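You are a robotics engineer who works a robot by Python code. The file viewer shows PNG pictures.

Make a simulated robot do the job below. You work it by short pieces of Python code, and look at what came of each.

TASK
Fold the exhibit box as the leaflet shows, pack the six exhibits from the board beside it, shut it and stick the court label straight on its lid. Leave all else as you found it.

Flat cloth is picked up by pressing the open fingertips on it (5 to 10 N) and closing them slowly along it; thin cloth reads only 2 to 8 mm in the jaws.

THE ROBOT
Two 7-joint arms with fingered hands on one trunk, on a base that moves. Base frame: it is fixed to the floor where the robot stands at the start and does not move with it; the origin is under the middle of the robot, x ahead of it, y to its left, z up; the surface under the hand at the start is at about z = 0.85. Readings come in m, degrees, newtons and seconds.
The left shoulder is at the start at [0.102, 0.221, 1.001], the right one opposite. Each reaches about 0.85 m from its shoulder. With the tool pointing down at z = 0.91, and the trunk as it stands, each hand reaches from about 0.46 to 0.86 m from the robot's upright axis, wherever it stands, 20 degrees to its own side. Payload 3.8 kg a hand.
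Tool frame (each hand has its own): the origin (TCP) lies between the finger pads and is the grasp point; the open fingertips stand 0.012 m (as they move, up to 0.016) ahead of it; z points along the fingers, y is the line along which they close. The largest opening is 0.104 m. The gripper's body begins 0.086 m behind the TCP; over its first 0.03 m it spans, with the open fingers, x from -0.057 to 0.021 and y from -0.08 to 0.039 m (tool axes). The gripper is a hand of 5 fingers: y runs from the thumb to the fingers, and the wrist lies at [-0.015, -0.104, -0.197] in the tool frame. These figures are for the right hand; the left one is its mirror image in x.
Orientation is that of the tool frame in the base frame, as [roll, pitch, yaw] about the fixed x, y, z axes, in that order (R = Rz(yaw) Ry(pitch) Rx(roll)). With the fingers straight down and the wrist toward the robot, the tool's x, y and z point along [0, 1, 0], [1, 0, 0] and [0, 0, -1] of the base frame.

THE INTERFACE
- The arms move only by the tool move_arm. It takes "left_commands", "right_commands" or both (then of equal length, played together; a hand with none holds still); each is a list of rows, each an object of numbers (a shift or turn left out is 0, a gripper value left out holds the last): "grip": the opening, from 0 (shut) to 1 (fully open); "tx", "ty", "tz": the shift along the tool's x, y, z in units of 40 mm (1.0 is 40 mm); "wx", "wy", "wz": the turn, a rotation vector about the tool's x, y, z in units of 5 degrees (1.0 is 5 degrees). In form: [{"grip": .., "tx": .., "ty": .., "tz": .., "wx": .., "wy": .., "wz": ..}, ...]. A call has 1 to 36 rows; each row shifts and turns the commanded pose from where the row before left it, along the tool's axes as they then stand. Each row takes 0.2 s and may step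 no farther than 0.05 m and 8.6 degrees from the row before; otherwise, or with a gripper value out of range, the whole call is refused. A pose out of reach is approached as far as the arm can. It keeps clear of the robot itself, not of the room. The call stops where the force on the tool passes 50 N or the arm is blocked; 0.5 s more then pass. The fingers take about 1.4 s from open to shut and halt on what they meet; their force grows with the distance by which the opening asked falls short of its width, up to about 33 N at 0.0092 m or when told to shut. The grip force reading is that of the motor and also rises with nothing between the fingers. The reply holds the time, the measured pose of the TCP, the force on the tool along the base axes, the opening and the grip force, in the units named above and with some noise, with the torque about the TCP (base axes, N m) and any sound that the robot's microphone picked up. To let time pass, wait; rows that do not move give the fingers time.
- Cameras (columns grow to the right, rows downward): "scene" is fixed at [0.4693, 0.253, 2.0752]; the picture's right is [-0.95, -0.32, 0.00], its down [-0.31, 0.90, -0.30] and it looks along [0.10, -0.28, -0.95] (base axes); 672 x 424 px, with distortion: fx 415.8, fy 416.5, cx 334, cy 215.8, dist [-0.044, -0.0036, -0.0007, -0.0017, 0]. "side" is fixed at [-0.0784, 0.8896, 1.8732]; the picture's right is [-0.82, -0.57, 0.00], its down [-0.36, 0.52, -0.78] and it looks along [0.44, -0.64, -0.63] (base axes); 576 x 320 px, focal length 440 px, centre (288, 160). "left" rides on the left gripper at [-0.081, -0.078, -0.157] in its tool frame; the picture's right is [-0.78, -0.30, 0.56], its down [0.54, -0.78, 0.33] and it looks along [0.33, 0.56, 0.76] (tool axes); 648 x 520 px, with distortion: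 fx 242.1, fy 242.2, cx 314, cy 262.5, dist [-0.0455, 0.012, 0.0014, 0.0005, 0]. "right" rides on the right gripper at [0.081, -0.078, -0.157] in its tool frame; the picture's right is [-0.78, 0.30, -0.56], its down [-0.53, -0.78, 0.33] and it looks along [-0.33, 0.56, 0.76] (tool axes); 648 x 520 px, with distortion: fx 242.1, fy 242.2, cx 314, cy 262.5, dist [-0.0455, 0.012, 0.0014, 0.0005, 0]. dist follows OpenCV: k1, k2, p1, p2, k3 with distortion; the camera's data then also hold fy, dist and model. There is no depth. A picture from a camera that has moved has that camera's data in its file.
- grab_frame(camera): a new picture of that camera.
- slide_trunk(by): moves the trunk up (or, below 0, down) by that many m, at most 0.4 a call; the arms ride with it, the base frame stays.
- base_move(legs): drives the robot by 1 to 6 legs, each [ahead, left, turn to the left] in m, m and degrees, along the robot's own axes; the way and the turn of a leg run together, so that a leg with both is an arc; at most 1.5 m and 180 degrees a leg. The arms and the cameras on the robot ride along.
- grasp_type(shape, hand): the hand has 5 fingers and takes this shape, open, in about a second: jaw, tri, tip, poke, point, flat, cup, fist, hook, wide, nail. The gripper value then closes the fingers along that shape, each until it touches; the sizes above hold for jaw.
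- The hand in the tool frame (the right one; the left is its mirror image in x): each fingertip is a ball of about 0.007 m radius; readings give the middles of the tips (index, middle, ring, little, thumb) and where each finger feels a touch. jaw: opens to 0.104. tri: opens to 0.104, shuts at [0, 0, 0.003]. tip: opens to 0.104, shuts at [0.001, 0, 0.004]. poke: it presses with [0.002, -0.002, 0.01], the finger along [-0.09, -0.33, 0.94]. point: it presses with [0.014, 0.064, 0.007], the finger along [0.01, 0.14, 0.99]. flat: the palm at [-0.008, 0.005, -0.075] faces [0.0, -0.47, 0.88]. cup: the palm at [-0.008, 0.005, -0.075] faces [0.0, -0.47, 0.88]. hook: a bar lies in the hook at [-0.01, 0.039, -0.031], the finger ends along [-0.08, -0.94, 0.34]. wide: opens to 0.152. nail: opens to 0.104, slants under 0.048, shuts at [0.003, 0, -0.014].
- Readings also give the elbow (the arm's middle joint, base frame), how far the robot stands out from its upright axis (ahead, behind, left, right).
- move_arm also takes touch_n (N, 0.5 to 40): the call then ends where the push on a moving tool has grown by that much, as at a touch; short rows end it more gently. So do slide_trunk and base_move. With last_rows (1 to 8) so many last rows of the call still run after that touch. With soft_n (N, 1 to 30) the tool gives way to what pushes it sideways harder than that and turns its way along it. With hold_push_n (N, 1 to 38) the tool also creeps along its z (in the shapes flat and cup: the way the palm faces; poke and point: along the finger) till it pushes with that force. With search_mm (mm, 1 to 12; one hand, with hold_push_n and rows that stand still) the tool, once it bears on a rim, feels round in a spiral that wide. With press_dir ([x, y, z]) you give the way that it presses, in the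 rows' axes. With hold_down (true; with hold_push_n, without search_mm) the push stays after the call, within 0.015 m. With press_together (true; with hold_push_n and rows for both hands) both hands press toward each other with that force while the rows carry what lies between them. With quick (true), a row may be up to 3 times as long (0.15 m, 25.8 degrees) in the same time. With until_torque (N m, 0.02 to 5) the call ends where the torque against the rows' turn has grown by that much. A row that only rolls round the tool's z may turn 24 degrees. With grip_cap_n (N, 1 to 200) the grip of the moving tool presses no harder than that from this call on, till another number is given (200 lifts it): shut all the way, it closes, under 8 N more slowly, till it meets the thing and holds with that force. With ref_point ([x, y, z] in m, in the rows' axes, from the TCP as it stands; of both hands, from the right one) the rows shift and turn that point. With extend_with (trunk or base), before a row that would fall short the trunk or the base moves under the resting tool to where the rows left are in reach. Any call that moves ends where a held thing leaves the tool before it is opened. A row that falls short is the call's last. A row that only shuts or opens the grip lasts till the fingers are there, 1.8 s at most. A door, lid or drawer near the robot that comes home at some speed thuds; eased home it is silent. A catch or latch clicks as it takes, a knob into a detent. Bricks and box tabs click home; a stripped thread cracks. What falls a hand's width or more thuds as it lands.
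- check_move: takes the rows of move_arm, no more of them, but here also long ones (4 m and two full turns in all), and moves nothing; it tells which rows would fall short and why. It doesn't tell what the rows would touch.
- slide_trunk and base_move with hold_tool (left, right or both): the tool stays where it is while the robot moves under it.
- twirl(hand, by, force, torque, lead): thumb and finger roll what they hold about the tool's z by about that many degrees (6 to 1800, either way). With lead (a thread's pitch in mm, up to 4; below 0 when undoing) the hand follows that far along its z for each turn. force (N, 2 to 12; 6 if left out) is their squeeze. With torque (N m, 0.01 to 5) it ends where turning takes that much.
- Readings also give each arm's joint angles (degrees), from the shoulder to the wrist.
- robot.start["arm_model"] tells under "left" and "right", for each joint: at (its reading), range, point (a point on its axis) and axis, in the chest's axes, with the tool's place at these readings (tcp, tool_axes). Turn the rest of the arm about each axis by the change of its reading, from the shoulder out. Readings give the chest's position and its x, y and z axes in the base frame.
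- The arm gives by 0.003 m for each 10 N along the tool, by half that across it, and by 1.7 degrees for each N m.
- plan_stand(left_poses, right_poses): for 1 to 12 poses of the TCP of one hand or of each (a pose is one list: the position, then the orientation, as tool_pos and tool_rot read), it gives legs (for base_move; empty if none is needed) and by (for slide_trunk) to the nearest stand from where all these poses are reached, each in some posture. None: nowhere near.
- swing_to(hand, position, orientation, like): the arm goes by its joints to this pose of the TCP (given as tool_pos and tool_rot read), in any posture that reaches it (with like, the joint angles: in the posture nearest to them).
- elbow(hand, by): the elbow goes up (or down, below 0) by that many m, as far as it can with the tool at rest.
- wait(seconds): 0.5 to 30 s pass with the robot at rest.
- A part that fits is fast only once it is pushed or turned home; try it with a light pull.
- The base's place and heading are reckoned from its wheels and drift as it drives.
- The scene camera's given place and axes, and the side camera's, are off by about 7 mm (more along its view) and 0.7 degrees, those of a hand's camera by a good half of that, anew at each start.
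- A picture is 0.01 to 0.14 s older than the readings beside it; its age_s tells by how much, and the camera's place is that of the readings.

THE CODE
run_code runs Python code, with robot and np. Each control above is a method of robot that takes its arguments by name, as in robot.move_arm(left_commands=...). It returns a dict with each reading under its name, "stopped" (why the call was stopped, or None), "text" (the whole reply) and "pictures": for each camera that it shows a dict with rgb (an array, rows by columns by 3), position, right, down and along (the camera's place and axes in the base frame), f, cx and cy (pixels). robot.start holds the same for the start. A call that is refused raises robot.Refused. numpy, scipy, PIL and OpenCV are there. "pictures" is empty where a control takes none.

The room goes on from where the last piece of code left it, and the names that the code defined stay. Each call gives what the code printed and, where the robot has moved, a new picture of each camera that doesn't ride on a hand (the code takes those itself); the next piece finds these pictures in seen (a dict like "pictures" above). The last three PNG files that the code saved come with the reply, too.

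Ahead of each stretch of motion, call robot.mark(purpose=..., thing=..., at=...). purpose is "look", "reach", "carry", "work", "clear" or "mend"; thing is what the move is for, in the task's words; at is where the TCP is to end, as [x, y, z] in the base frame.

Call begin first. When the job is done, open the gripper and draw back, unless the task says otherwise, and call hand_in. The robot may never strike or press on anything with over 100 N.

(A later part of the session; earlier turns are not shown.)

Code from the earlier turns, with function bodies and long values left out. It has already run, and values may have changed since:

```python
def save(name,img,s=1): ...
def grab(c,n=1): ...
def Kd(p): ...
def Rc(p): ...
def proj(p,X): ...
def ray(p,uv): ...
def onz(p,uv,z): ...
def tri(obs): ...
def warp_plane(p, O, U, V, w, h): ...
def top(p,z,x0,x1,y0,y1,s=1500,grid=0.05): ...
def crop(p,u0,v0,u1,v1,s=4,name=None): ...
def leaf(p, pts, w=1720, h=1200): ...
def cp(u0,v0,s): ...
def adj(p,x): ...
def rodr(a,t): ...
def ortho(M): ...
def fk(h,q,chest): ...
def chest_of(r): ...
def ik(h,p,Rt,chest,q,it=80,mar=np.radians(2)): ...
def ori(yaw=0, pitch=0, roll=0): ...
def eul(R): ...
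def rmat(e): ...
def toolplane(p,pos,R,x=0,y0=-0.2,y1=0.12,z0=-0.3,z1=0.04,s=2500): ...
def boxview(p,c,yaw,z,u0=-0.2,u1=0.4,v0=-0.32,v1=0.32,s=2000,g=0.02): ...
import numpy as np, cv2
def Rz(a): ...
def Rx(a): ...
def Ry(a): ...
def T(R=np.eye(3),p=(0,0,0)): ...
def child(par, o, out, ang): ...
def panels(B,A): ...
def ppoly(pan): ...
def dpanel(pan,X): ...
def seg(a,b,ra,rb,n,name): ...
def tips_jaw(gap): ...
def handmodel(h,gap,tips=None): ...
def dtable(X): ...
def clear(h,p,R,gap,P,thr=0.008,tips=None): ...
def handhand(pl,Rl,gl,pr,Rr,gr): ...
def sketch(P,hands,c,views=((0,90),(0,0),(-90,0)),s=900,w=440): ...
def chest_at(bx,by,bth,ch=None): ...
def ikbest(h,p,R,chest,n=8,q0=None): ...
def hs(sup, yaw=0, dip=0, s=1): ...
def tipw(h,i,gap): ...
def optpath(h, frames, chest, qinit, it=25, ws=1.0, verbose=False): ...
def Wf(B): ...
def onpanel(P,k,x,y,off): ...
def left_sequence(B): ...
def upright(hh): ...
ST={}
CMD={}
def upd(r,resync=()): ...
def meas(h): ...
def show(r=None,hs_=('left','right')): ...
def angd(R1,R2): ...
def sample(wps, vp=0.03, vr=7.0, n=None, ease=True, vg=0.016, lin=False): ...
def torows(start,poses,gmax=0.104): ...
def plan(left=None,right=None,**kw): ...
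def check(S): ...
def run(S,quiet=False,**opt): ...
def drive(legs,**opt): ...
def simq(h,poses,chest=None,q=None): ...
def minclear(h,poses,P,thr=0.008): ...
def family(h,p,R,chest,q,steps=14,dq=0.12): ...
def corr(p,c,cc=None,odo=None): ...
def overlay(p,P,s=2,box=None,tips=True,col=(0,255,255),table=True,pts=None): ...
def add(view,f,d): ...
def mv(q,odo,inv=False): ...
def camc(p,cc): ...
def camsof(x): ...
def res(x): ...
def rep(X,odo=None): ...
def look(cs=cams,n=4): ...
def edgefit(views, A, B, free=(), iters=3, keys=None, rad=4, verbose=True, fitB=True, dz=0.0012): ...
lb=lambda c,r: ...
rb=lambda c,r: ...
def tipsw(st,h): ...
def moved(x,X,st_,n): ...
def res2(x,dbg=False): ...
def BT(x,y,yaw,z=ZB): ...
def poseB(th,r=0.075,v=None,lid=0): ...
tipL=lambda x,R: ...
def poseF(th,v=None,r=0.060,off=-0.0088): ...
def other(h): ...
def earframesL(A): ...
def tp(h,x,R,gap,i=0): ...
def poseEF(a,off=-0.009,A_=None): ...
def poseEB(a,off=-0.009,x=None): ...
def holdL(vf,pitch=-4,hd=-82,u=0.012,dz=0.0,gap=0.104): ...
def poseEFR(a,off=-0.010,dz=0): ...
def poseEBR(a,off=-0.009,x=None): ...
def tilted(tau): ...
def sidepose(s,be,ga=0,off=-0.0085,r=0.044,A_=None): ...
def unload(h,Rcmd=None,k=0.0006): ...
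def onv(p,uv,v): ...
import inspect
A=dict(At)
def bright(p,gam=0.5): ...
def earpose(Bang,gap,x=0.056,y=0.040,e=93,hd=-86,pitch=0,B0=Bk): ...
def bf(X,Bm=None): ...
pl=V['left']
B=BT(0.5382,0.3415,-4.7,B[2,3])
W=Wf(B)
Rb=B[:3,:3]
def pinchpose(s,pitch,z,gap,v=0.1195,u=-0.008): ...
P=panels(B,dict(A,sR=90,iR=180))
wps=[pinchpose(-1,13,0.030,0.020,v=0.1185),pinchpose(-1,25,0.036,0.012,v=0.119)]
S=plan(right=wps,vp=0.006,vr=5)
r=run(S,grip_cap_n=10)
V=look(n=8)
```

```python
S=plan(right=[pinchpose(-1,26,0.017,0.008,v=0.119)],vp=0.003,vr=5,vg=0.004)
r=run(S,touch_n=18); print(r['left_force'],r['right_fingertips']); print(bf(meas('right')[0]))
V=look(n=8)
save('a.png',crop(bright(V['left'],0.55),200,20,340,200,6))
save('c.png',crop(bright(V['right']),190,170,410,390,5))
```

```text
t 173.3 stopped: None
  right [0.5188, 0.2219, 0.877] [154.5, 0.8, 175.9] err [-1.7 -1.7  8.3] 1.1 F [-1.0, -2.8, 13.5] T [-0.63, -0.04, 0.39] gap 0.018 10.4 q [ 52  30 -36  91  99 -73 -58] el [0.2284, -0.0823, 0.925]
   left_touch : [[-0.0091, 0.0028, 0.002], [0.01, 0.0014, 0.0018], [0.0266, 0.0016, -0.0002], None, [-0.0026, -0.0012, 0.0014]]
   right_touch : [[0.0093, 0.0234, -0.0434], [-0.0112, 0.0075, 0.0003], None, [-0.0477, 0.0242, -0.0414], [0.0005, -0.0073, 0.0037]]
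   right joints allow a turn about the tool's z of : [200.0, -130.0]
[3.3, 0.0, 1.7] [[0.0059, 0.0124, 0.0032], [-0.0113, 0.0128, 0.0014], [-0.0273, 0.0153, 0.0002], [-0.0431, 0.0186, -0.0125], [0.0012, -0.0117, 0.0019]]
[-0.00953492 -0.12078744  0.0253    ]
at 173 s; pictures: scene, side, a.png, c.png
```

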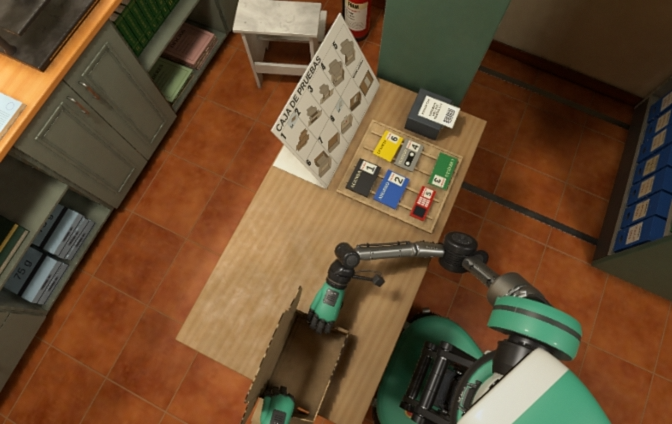

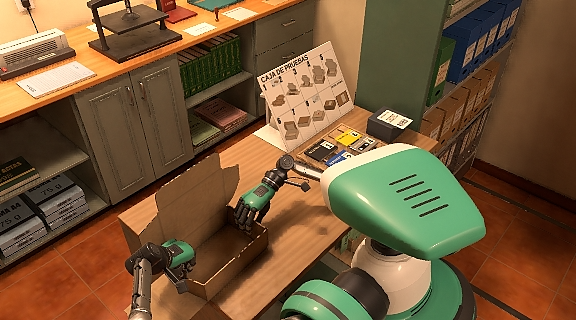

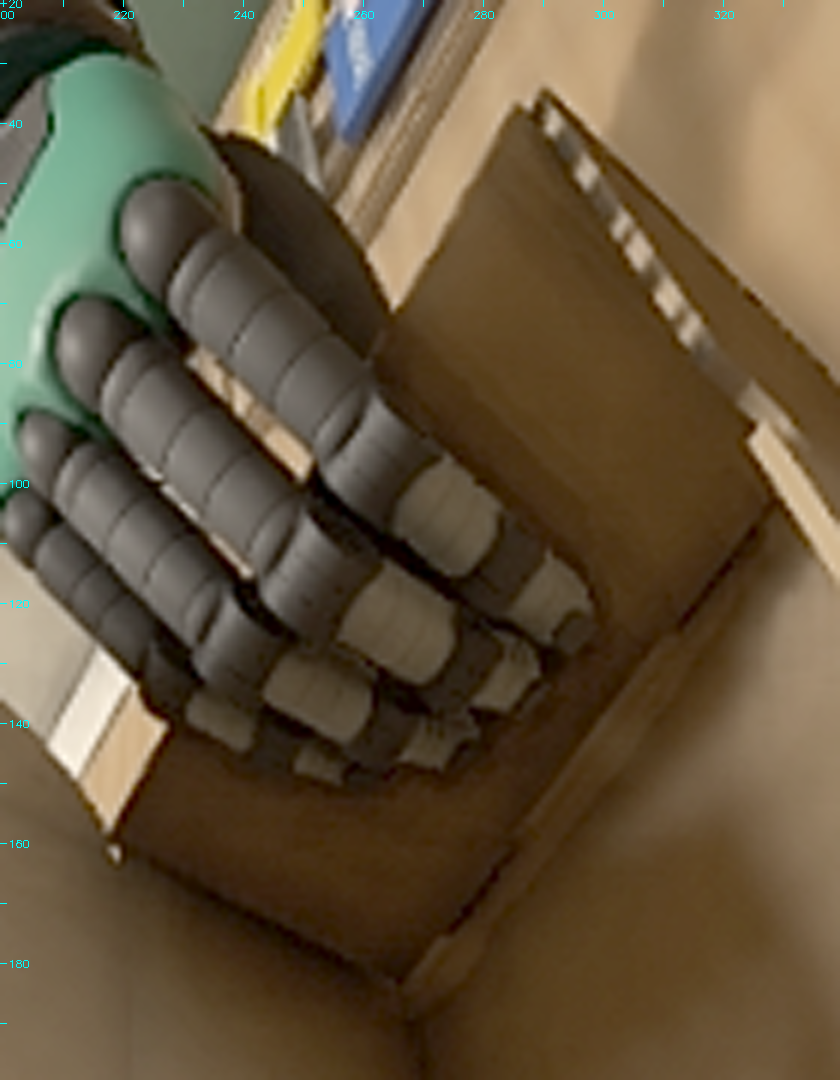

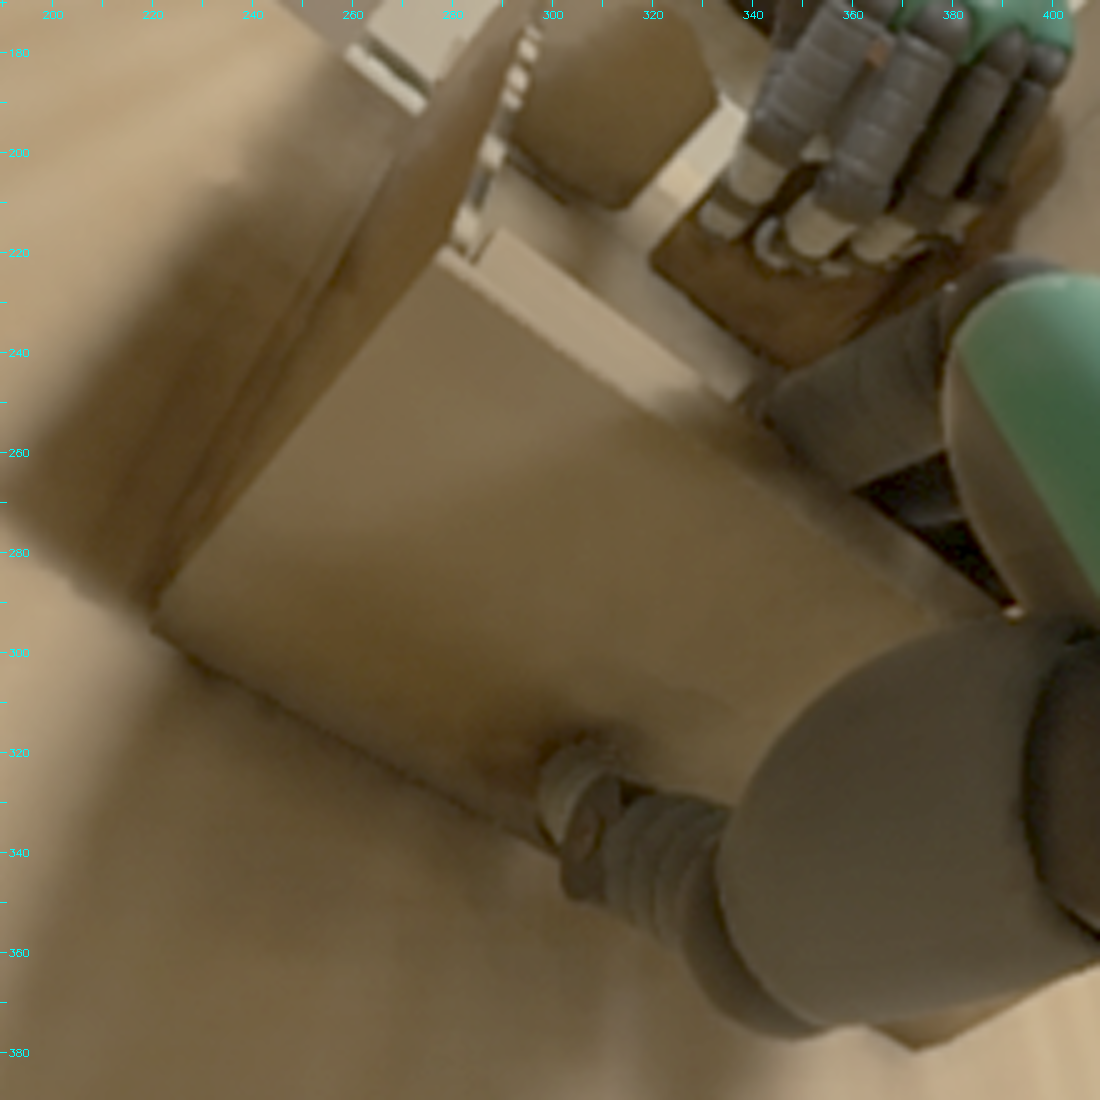

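```python
def dbl(h,s):
    p,R=meas(h); return [None if t is None else np.round(bf(R@np.array(t)+p)[1:]*[s,1]*1000,1).tolist() for t in ST[h+'_touch']]
p,R,g=CMD['right']
for cap in (17,26):
    r=run({'right':[(p,R,0.002)]*4},grip_cap_n=cap); print(dbl('right',-1))
    if 'click' in r['text']: break
V=look(n=8)
save('a.png',crop(bright(V['left'],0.55),200,20,340,200,6))
```

```text
t 174.5 stopped: None
  right [0.5196, 0.2221, 0.8776] [155.0, 0.8, 175.7] err [-0.9 -1.5  8.9] 1.3 F [-2.5, -3.6, 11.9] T [-0.82, 0.0, 0.25] gap 0.0169 17.3 q [ 52  30 -36  91  99 -73 -58] el [0.2303, -0.0786, 0.9239]
   left_mean force : [0.74, -0.25, 2.31]
   left_touch : [[-0.0044, 0.0033, 0.0035], [0.009, 0.0036, 0.0022], [0.0268, 0.0036, 0.0006], [0.0442, 0.0037, -0.0126], [0.0004, 0.0002, 0.0005]]
   right_mean force : [-2.28, -3.38, 12.89]
   right_touch : [[0.0084, 0.0235, -0.0448], [-0.0112, 0.0057, -0.0011], [-0.0273, 0.007, -0.0028], [-0.048, 0.0244, -0.0427], [0.0006, -0.0072, 0.0036]]
   right joints allow a turn about the tool's z of : [200.0, -130.0]
[[118.2, 76.3], [115.7, 29.5], [115.2, 31.8], [116.1, 75.6], [125.5, 19.6]]
t 175.5 stopped: None
  right [0.5195, 0.2219, 0.8774] [155.2, 0.8, 175.8] err [-1.  -1.7  8.7] 1.5 F [-1.7, -2.7, 12.2] T [-1.01, -0.01, 0.32] gap 0.0148 26.6 q [ 52  30 -37  91  99 -74 -58] el [0.2304, -0.0836, 0.9237]
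   left_mean force : [0.49, -0.64, 2.89]
   left_touch : [[-0.0033, 0.003, 0.0025], [0.0101, 0.0026, 0.0013], [0.0271, 0.0033, -0.0001], [0.0432, 0.0032, -0.0128], [0.002, 0.0001, 0.0008]]
   right_mean force : [-2.25, -3.31, 12.46]
   right_touch : [[0.0089, 0.0238, -0.0444], [-0.011, 0.0047, -0.001], [-0.0272, 0.0064, -0.0035], [-0.0489, 0.023, -0.0422], [0.0011, -0.0066, 0.0027]]
   right joints allow a turn about the tool's z of : [200.0, -130.0]
[[117.8, 75.9], [116.8, 28.7], [116.2, 31.9], [117.1, 74.3], [125.6, 20.5]]
at 176 s; pictures: scene, side, a.png
```

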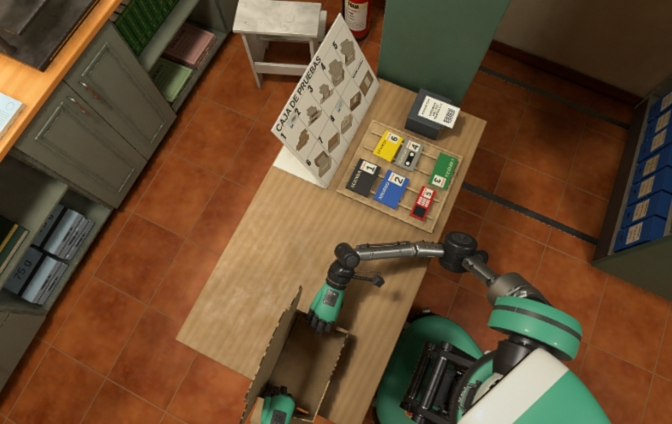

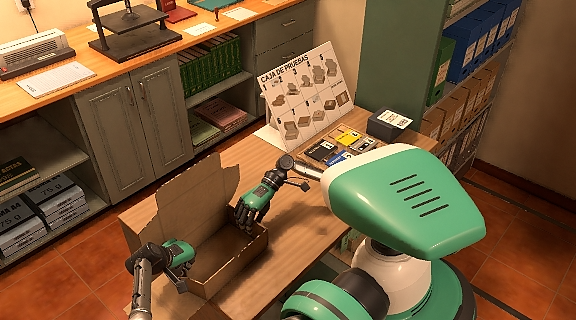

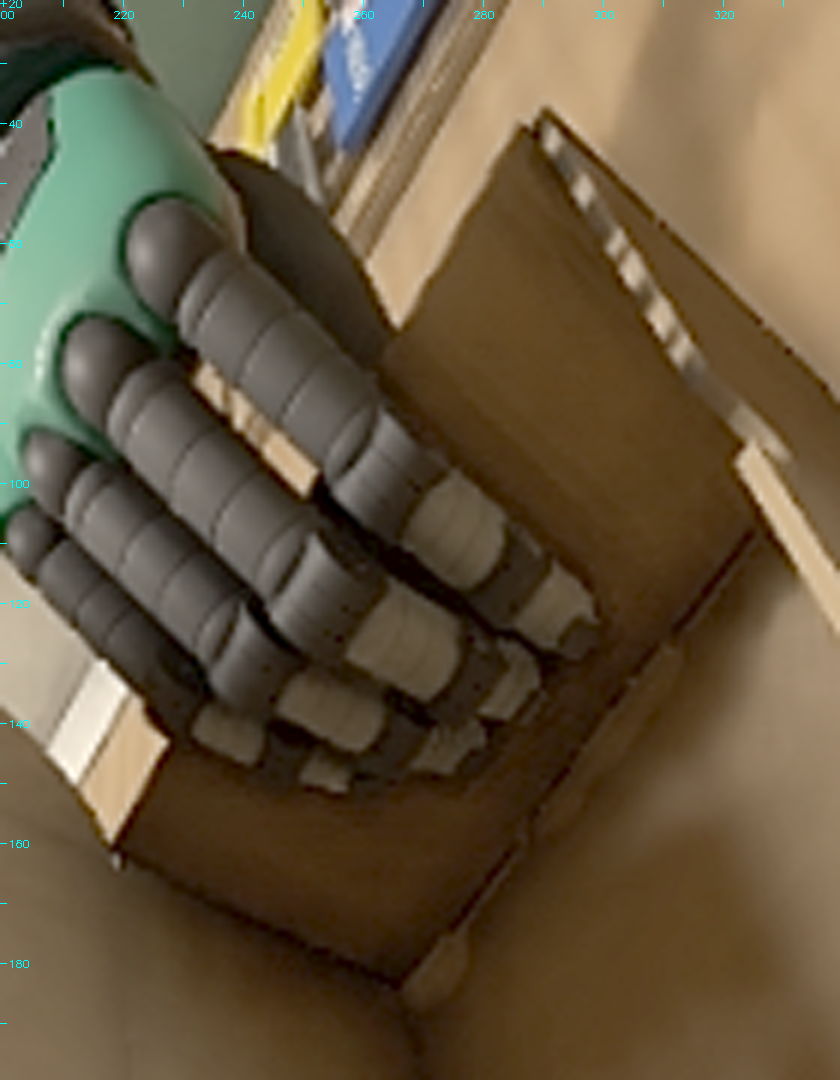

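```python
def spinepress(h,s,u,v,z,hd,pitch,roll=0,gap=0.0,i=4):
    R=Rb@ori(hd,pitch,roll); return tp(h,W(u,s*v,z),R,gap,i)
P=panels(B,dict(A,sR=90,iR=180,B=90,F=91))
PR=pinchpose(-1,3,0.024,0.012,v=0.119,u=0.008)
print(clear('right',*PR,P,0.012))
ch=chest_of(ST)
for hd in (-10,-30,-50,-70):
    for pitch in (15,28):
        PL=spinepress('left',-1,-0.055,0.1195,0.083,hd,pitch)
        path=sample([tuple(CMD['left']),(W(0.02,0.11,0.11),Rb@ori(-80,5),0.03),(W(-0.03,0.0,0.13),Rb@ori((hd-80)/2,pitch),0.01),(PL[0]+[0,0,0.02],PL[1],0),PL])
        o=simq('left',path)
        print(hd,pitch,handhand(*PL,*PR),clear('left',*PL,P,0.008)[:4],o[-1],max(x[1] for x in o),max(x[2] for x in o))
```

```text
[(-3.4, 'eBR', 'middle_tip'), (-1.9, 'eBR', 'index_tip'), (-0.8, 'eBR', 'middle'), (-0.6, 'eBR', 'index'), (-0.1, 'eBR', 'ring_tip'), (0.8, 'sR', 'thumb_tip'), (0.9, 'sR', 'thumb'), (1.7, 'iR', 'index_tip'), (1.7, 'iR', 'middle_tip'), (2.4, 'eBR', 'ring'), (2.5, 'iR', 'ring_tip'), (3.0, 'eBR', 'little_tip'), (3.3, 'iR', 'little_tip'), (3.8, 'iR', 'index'), (4.3, 'eBR', 'little'), (4.3, 'iR', 'middle'), (4.4, 'eFR', 'index_tip'), (4.6, 'iR', 'little'), (5.0, 'iR', 'ring'), (5.6, 'eFR', 'index'), (8.8, 'iR', 'thumb_tip'), (8.9, 'iR', 'thumb'), (8.9, 'pR', 'thumb'), (9.7, 'sR', 'index_tip'), (9.7, 'sR', 'middle_tip'), (9.8, 'pR', 'little'), (10.5, 'sR', 'ring_tip'), (10.9, 'pR', 'index'), (11.3, 'sR', 'little_tip'), (11.5, 'flR', 'palm'), (11.5, 'lid', 'palm'), (11.6, 'base', 'middle_tip'), (11.7, 'base', 'index_tip'), (11.8, 'sR', 'index')]
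-10 15 (6.0, 'middle', 'palm') [(3.0, 'pR', 'thumb_tip'), (3.7, 'iR', 'thumb_tip'), (3.7, 'sR', 'thumb_tip'), (6.3, 'eFR', 'thumb_tip')] (array([-64, 145,  77, 130,  43, -77,  97]), np.float64(13.8), np.float64(2.6), array([0.37, 0.62, 1.17])) 13.8 2.6
-10 28 (15.5, 'ring', 'palm') [(3.0, 'pR', 'thumb_tip'), (3.7, 'iR', 'thumb_tip'), (3.7, 'sR', 'thumb_tip'), (6.3, 'eFR', 'thumb_tip')] (array([-64, 145,  45, 139, 162,  82, -53]), np.float64(45.1), np.float64(22.1), array([0.37, 0.63, 1.15])) 47.0 23.1
-30 15 (-0.8, 'ring', 'palm') [(3.0, 'pR', 'thumb_tip'), (3.7, 'iR', 'thumb_tip'), (3.7, 'sR', 'thumb_tip'), (6.3, 'eFR', 'thumb_tip')] (array([-28, 145,  27, 132, 162,  23, -30]), np.float64(42.3), np.float64(18.1), array([0.3 , 0.65, 1.28])) 43.0 18.3
-30 28 (6.9, 'ring', 'palm') [(3.0, 'pR', 'thumb_tip'), (3.7, 'iR', 'thumb_tip'), (3.7, 'sR', 'thumb_tip'), (6.3, 'eFR', 'thumb_tip')] (array([-38, 145,  31, 137, 162,  46, -39]), np.float64(29.1), np.float64(12.7), array([0.32, 0.64, 1.25])) 30.7 13.3
-50 15 (-9.8, 'little', 'palm') [(3.0, 'pR', 'thumb_tip'), (3.7, 'iR', 'thumb_tip'), (3.7, 'sR', 'thumb_tip'), (6.3, 'eFR', 'thumb_tip')] (array([-41, 143,  51, 126,  51, -25,  71]), np.float64(0.0), np.float64(0.0), array([0.33, 0.64, 1.24])) 0.1 0.0
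-50 28 (-3.5, 'little_tip', 'index') [(3.0, 'pR', 'thumb_tip'), (3.7, 'iR', 'thumb_tip'), (3.7, 'sR', 'thumb_tip'), (6.3, 'eFR', 'thumb_tip')] (array([-34, 145,  35, 132, 162,  26, -43]), np.float64(5.6), np.float64(2.3), array([0.31, 0.64, 1.27])) 6.3 2.6
-70 15 (-12.9, 'little', 'palm') [(3.0, 'pR', 'thumb_tip'), (3.7, 'iR', 'thumb_tip'), (3.7, 'sR', 'thumb_tip'), (6.3, 'eFR', 'thumb_tip')] (array([-39, 145,  45, 118, 136,  -9, -26]), np.float64(0.1), np.float64(0.0), array([0.32, 0.64, 1.25])) 0.1 0.0
-70 28 (-7.9, 'little', 'palm') [(3.0, 'pR', 'thumb_tip'), (3.7, 'iR', 'thumb_tip'), (3.7, 'sR', 'thumb_tip'), (6.3, 'eFR', 'thumb_tip')] (array([-50, 133,  51, 122, 155,  -2, -56]), np.float64(0.0), np.float64(0.0), array([0.32, 0.68, 1.2 ])) 0.0 0.0
at 176 s; pictures: none, as the robot has not moved
```

```python
p,R=meas('right')
wps=[(p+[0,0,0.002],pinchpose(-1,26,0,0)[1],0.03),pinchpose(-1,28,0.06,0.05,v=0.116,u=-0.004),pinchpose(-1,30,0.105,0.05,v=0.114,u=0.003)]
S=plan(right=wps,vp=0.02,vr=5,vg=0.012)
check(S)
robot.mark(purpose='mend',thing='right inner flap of the exhibit box',at=[float(x) for x in wps[-1][0]])
r=run(S)
if not r['stopped']:
    r=robot.grasp_type(shape='hook',hand='right'); ST.clear(); upd(r,('right',)); show(r); print(r['right_fingertips'])
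V=look(n=8)
save('a.png',crop(bright(V['left'],0.55),100,0,380,220,4))
save('b.png',crop(bright(V['side']),170,120,320,280,6))
save('c.png',crop(bright(V['right']),150,100,550,500,3))
```

```text
check 8 rows: every row is in reach
right fingertips at the last pose, as now bent (base frame): [[0.526, 0.238, 0.962], [0.542, 0.236, 0.963], [0.558, 0.235, 0.964], [0.573, 0.232, 0.978], [0.529, 0.22, 0.952]]
t 178.5 stopped: None
  right [0.5316, 0.2281, 0.9596] [150.2, 0.2, 175.4] err [-0.2  0.5  2.9] 0.3 F [-0.2, -0.6, -0.4] T [0.04, -0.01, 0.02] gap 0.051 0.0 q [ 58  28 -32  91 102 -76 -52] el [0.2527, -0.076, 0.9431]
   left_touch : [[-0.003, 0.0026, 0.0032], [0.0105, 0.0033, 0.0027], [0.0258, 0.0009, -0.0003], None, [0.0, -0.0004, 0.0006]]
   right joints allow a turn about the tool's z of : [210.0, -130.0]
t 180.1 stopped: None
  left [0.5711, 0.4546, 0.8892] [178.8, -14.1, -0.4] err [ 0.6 -1.1 -0.5] 0.3 F [0.9, 0.0, -0.2] T [0.0, 0.02, -0.02] gap 0.0055 20.2 q [-45 118  44 102 135 -42 -75] el [0.2791, 0.7394, 1.1718]
  right [0.5314, 0.2282, 0.9593] [150.2, 0.3, 175.3] err [0. 0. 0.] 0.0 F [-0.1, 0.1, 0.3] T [0.02, 0.0, 0.03] gap 0.0399 0.0 q [ 58  28 -33  91 102 -76 -52] el [0.2527, -0.076, 0.9431]
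   left_touch : [[-0.0041, 0.0031, 0.0029], [0.0098, 0.0018, 0.0033], [0.0262, 0.0016, 0.0002], None, [-0.0004, -0.0003, 0.0005]]
[[0.0076, 0.0322, -0.017], [-0.0102, 0.0371, -0.0103], [-0.0297, 0.0339, -0.0139], [-0.0467, 0.0254, -0.0274], [0.0494, 0.0493, -0.0432]]
at 180 s; pictures: scene, side, a.png, b.png, c.png
```

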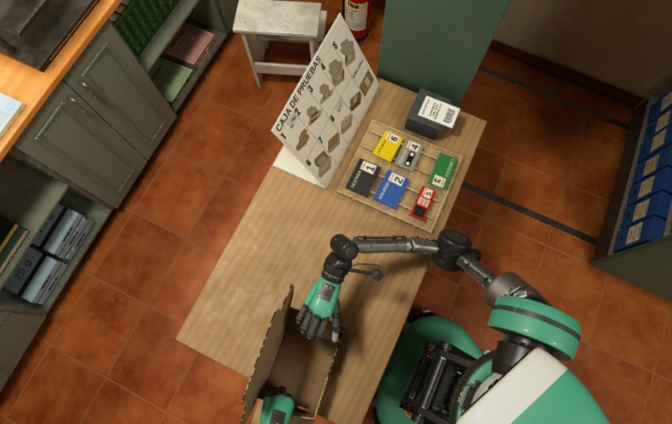

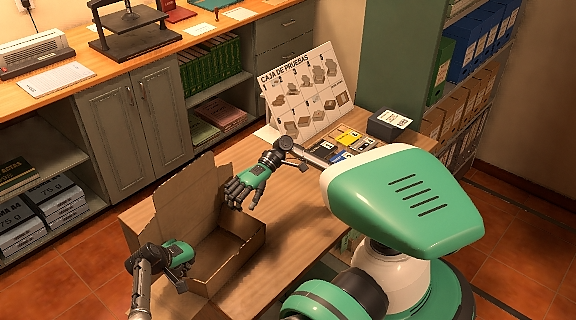

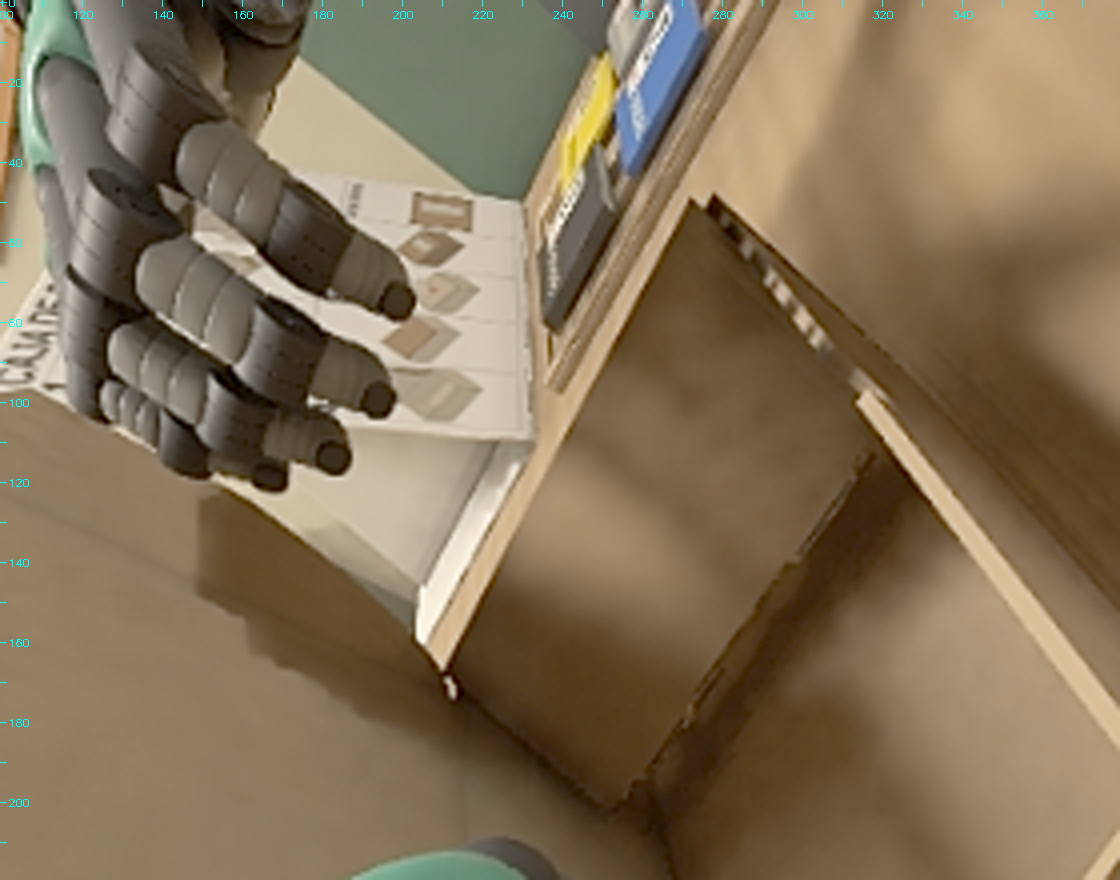

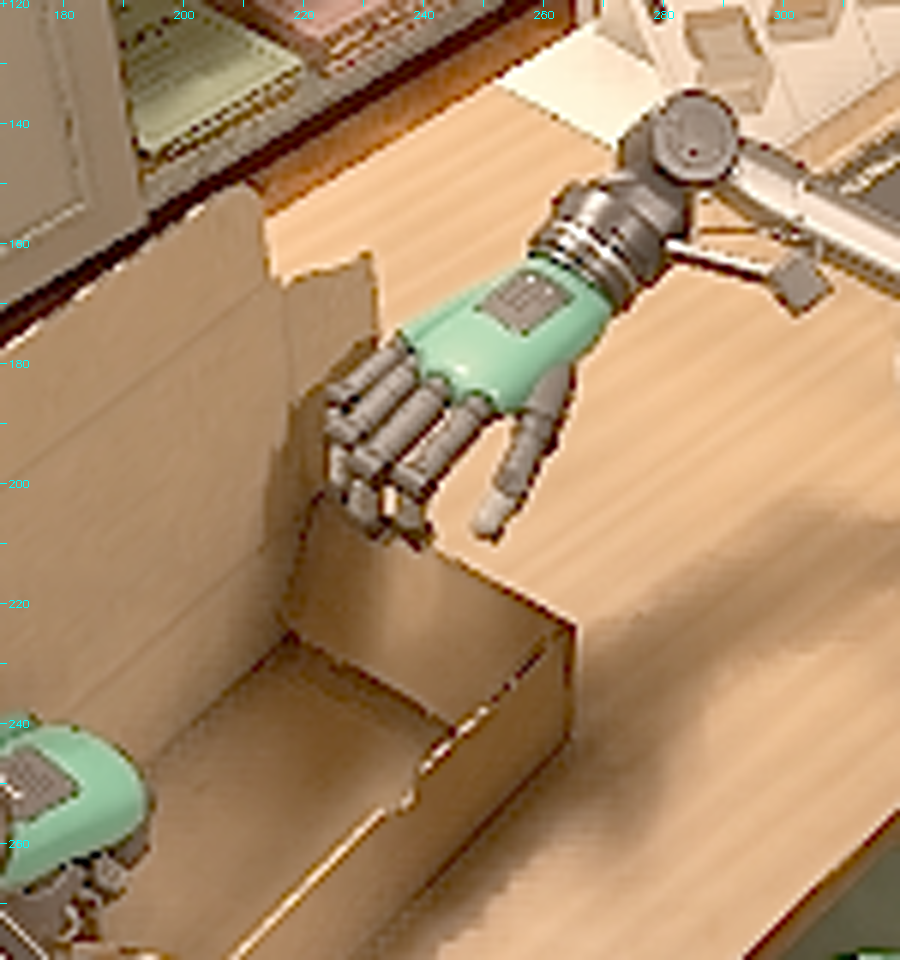

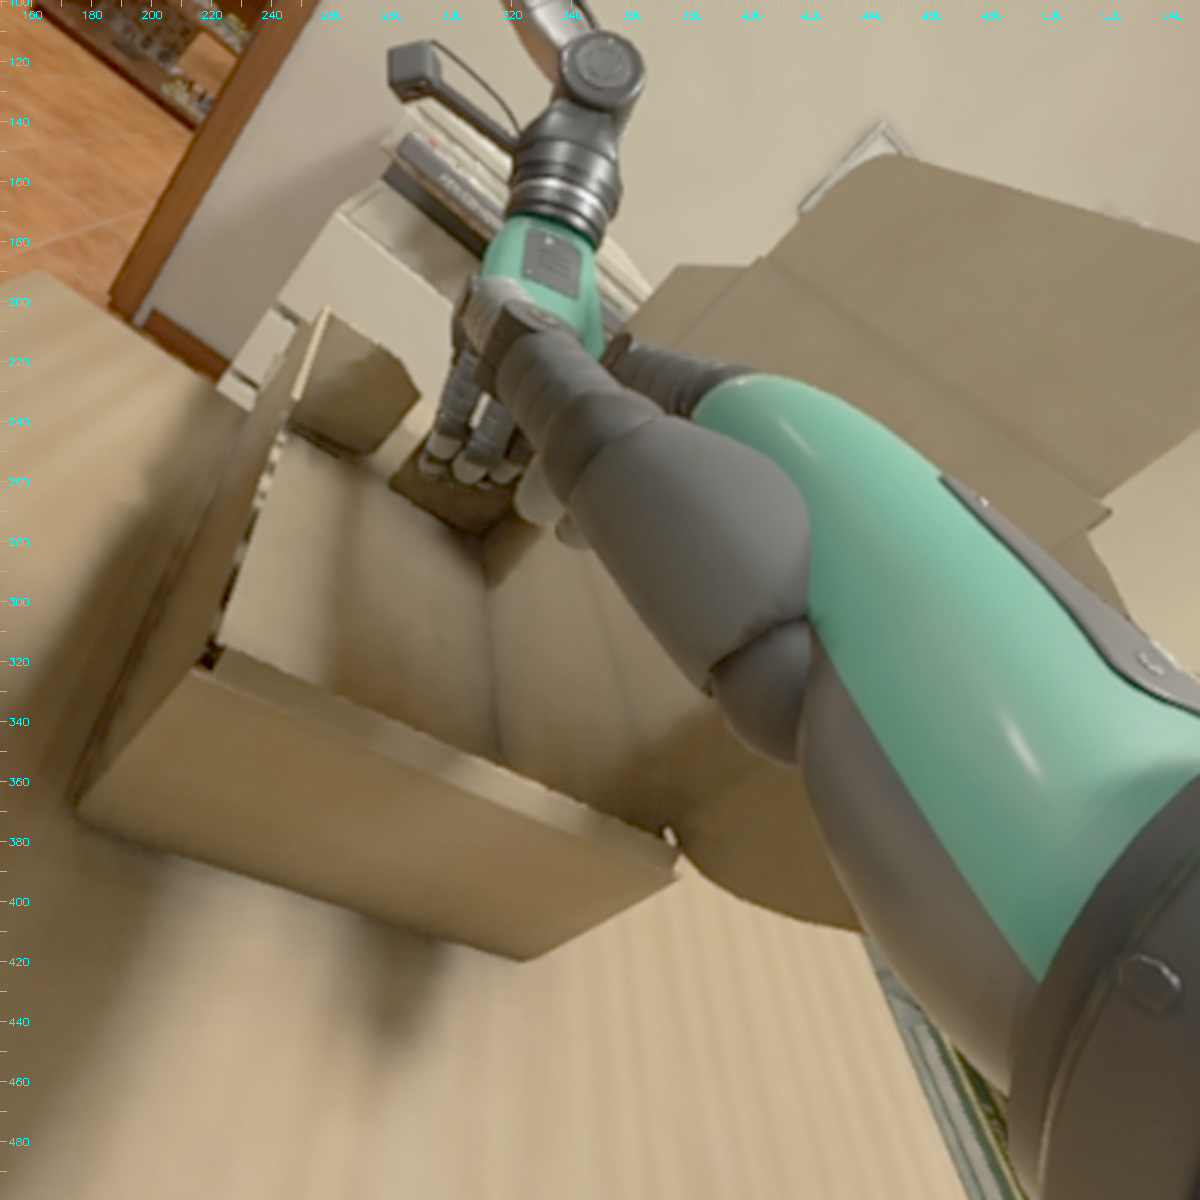

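```python
A.update(sR=87,iR=148,B=90,F=91.5,lid=0,eBL=95,eBR=90,eFR=90,eFL=77)
def gridfit(V,A,B,free=(),keys=None):
    best=None
    for dx,dy,dw in [(0,0,0),(0.008,0,3),(0.014,0.002,5),(-0.008,0,-3)]:
        B0=BT(B[0,3]+dx,B[1,3]+dy,np.degrees(np.arctan2(B[1,0],B[0,0]))+dw,B[2,3])
        print(dx,dw,end=' '); edgefit(list(V.values()),A,B0,free=free,rad=7,iters=5,keys=keys)
gridfit(V,A,B,free=('B','sR','iR'))
```

```text
0 0 fit [  0.5481   0.3375  -0.4713  90.4559  86.2713 147.7751] n 613 med 0.87
0.008 3 fit [  0.5481   0.3375  -0.4791  90.4522  85.8819 147.7969] n 610 med 0.89
0.014 5 fit [  0.5481   0.3374  -0.4894  90.4487  87.7949 137.5847] n 627 med 0.81
-0.008 -3 fit [  0.5352   0.3347  -7.4922  88.7015  88.2958 140.6204] n 440 med 1.45
at 180 s; pictures: none, as the robot has not moved
```

```python
B,A=edgefit(list(V.values()),A,BT(0.5481,0.3375,-0.47,B[2,3]),free=('B','sR','iR'),rad=3,iters=3); W=Wf(B); Rb=B[:3,:3]
P=panels(B,A)
pR,RR=meas('right'); tips=np.array(ST['right_fingertips']); HOOK=tips.copy()
# triangulate finger joints from the left and side cameras
for nm,a,b in [('iPIP',(141,28),(238,199)),('mPIP',(128,58),(230.5,196)),('iMCP',None,(250,187))]:
    if a:
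        X=tri([V['left'],V['side']],[a,b]); X=X[0] if isinstance(X,tuple) else X
        print(nm,np.round((X-pR)@RR,4))
def hookjoints(pip_i=(0.009,0.058,-0.05),dip_i=(0.008,0.05,-0.024)): return np.array([pip_i,dip_i])
cand=np.array([(0.010,0.022,-0.082),(0.009,0.058,-0.051),(0.008,0.051,-0.024),(-0.010,0.026,-0.082),(-0.010,0.064,-0.046),(-0.010,0.056,-0.017)])
save('a.png',overlay(bright(V['left'],0.55),P,4,(80,0,360,220),pts=cand@RR.T+pR))
save('b.png',overlay(bright(V['side']),P,7,(170,130,310,280),pts=cand@RR.T+pR))
save('c.png',overlay(bright(V['right']),P,3,(150,100,550,500),pts=cand@RR.T+pR))
```

```text
fit [  0.5482   0.3369  -0.4361  90.4357  86.729  147.2623] n 614 med 0.94
Traceback (most recent call last):
  File "code98", line 7, in <module>
    X=tri([V['left'],V['side']],[a,b]); X=X[0] if isinstance(X,tuple) else X
TypeError: tri() takes 1 positional argument but 2 were given
at 180 s; pictures: none, as the robot has not moved
```

```python
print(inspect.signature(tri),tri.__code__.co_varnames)
for nm,a,b in [('iPIP',(141,28),(238,199)),('mPIP',(128,58),(230.5,196))]:
    X=tri([(V['left'],a),(V['side'],b)]); X=X[0] if isinstance(X,tuple) else X
    print(nm,np.round((X-pR)@RR,4))
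cand=np.array([(0.010,0.022,-0.082),(0.009,0.058,-0.051),(0.008,0.051,-0.024),(-0.010,0.026,-0.082),(-0.010,0.064,-0.046),(-0.010,0.056,-0.017)])
save('a.png',overlay(bright(V['left'],0.55),P,4,(80,0,360,220),pts=cand@RR.T+pR))
save('b.png',overlay(bright(V['side']),P,7,(170,130,310,280),pts=cand@RR.T+pR))
save('c.png',overlay(bright(V['right']),P,3,(150,100,550,500),pts=cand@RR.T+pR))
```

```text
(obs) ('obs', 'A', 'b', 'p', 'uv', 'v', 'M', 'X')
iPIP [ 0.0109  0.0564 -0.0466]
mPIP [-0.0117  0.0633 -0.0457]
at 180 s; pictures: a.png, b.png, c.png
```

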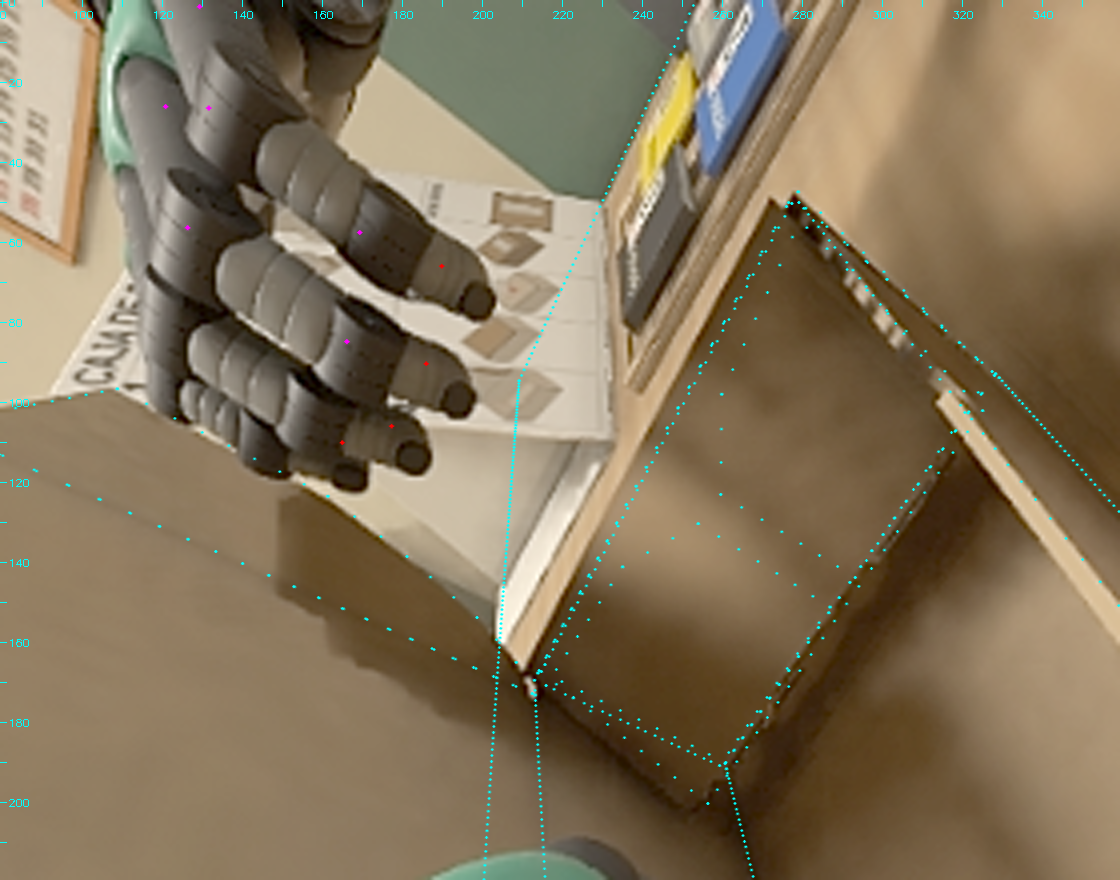

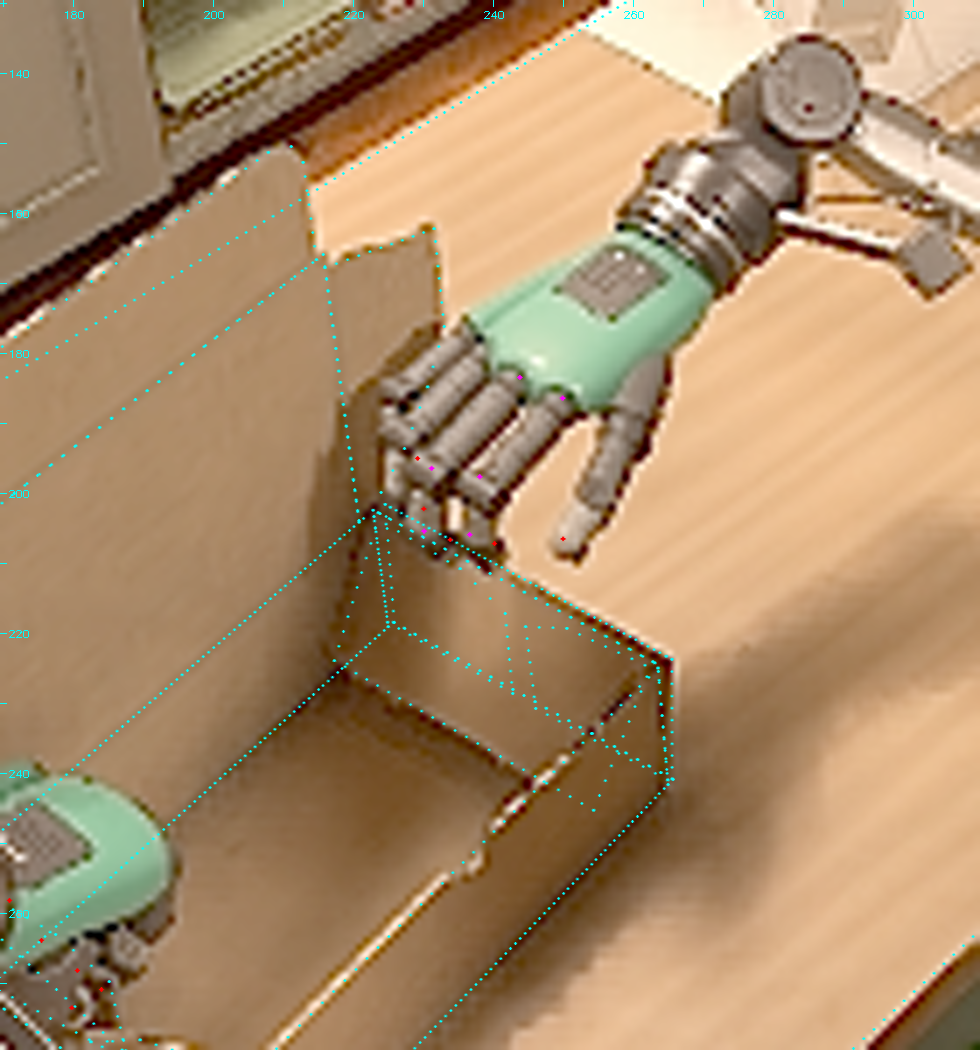

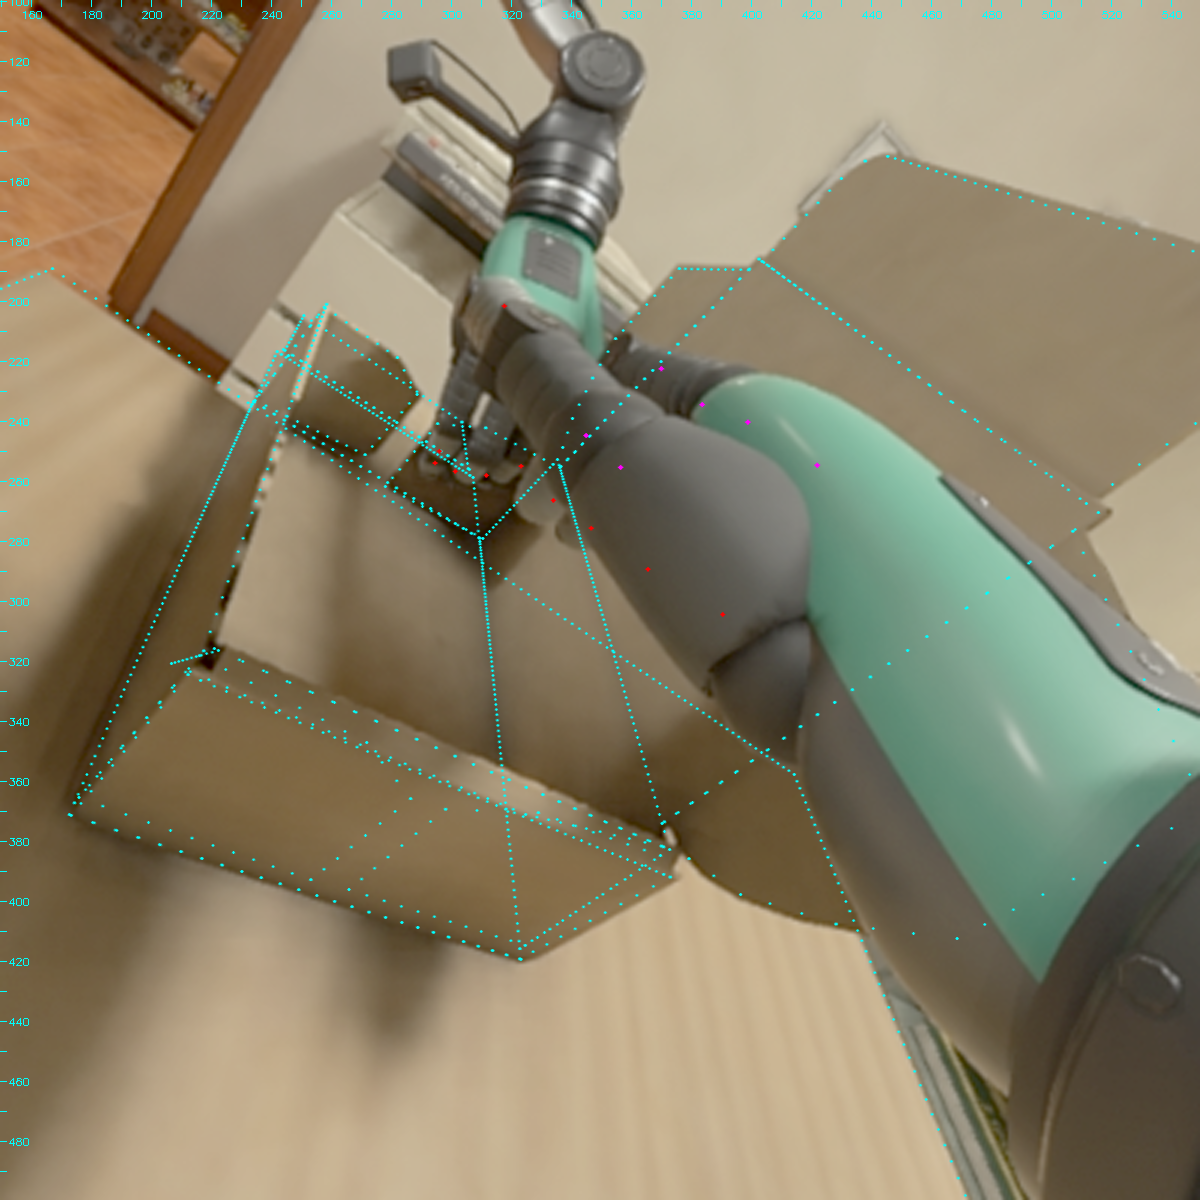

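```python
CMD['right'][2]=0.104
def hookpose(s,v,z,u=0.0,pitch=28,dh=6): return (W(u,s*v,z),Rb@ori(-s*(90+dh),pitch),0.104)
wps=[hookpose(-1,0.104,0.07),hookpose(-1,0.107,0.036),hookpose(-1,0.117,0.030)+(0.5,),hookpose(-1,0.126,0.027)+(0.4,)]
S=plan(right=wps,vp=0.016,vr=5)
check(S); print(simq('right',[w[:3] for w in wps])[-1])
robot.mark(purpose='work',thing='tabs of the right inner flap',at=[float(x) for x in wps[-1][0]])
r=run(S); print(dbl('right',-1),r['left_force'])
V=look(n=8)
A['iR']=176;A['sR']=88
Bt_,At=edgefit(list(V.values()),A,B,free=('B',),rad=4,iters=3)
save('a.png',crop(bright(V['left'],0.55),170,20,350,220,6))
save('c.png',crop(bright(V['right']),170,150,450,400,4))
```

```text
check 10 rows: every row is in reach
right fingertips at the last pose, as now bent (base frame): [[0.536, 0.231, 0.907], [0.554, 0.239, 0.904], [0.573, 0.237, 0.906], [0.593, 0.225, 0.913], [0.495, 0.229, 0.938]]
(array([ 60,  23, -37,  72, 105, -85, -72]), np.float64(0.1), np.float64(0.0), array([ 0.27, -0.05,  0.94]))
t 182.6 stopped: None
  right [0.5455, 0.2118, 0.8784] [152.0, 0.2, -174.1] err [-1.8  0.9 -0.3] 0.4 F [-0.8, 5.0, 1.9] T [-0.17, -0.03, 0.23] gap 0.0399 0.1 q [ 60  22 -36  72 104 -86 -72] el [0.266, -0.0483, 0.9406]
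   left_touch : [[-0.0071, 0.0021, 0.0018], [0.0111, 0.0033, 0.0031], [0.0278, 0.0038, 0.0001], [0.0435, 0.0053, -0.0119], [-0.0022, -0.0006, 0.0015]]
   right_touch : [None, None, None, [-0.047, 0.0192, -0.0303], [0.0437, 0.0259, -0.045]]
   right joints allow a turn about the tool's z of : [230.0, -100.0]
[None, None, None, [117.2, 62.6], [128.2, 78.4]] [-0.6, -3.8, 1.0]
fit [ 0.5468  0.3328 -0.3699 91.0911] n 572 med 1.04
at 183 s; pictures: scene, side, a.png, c.png
```

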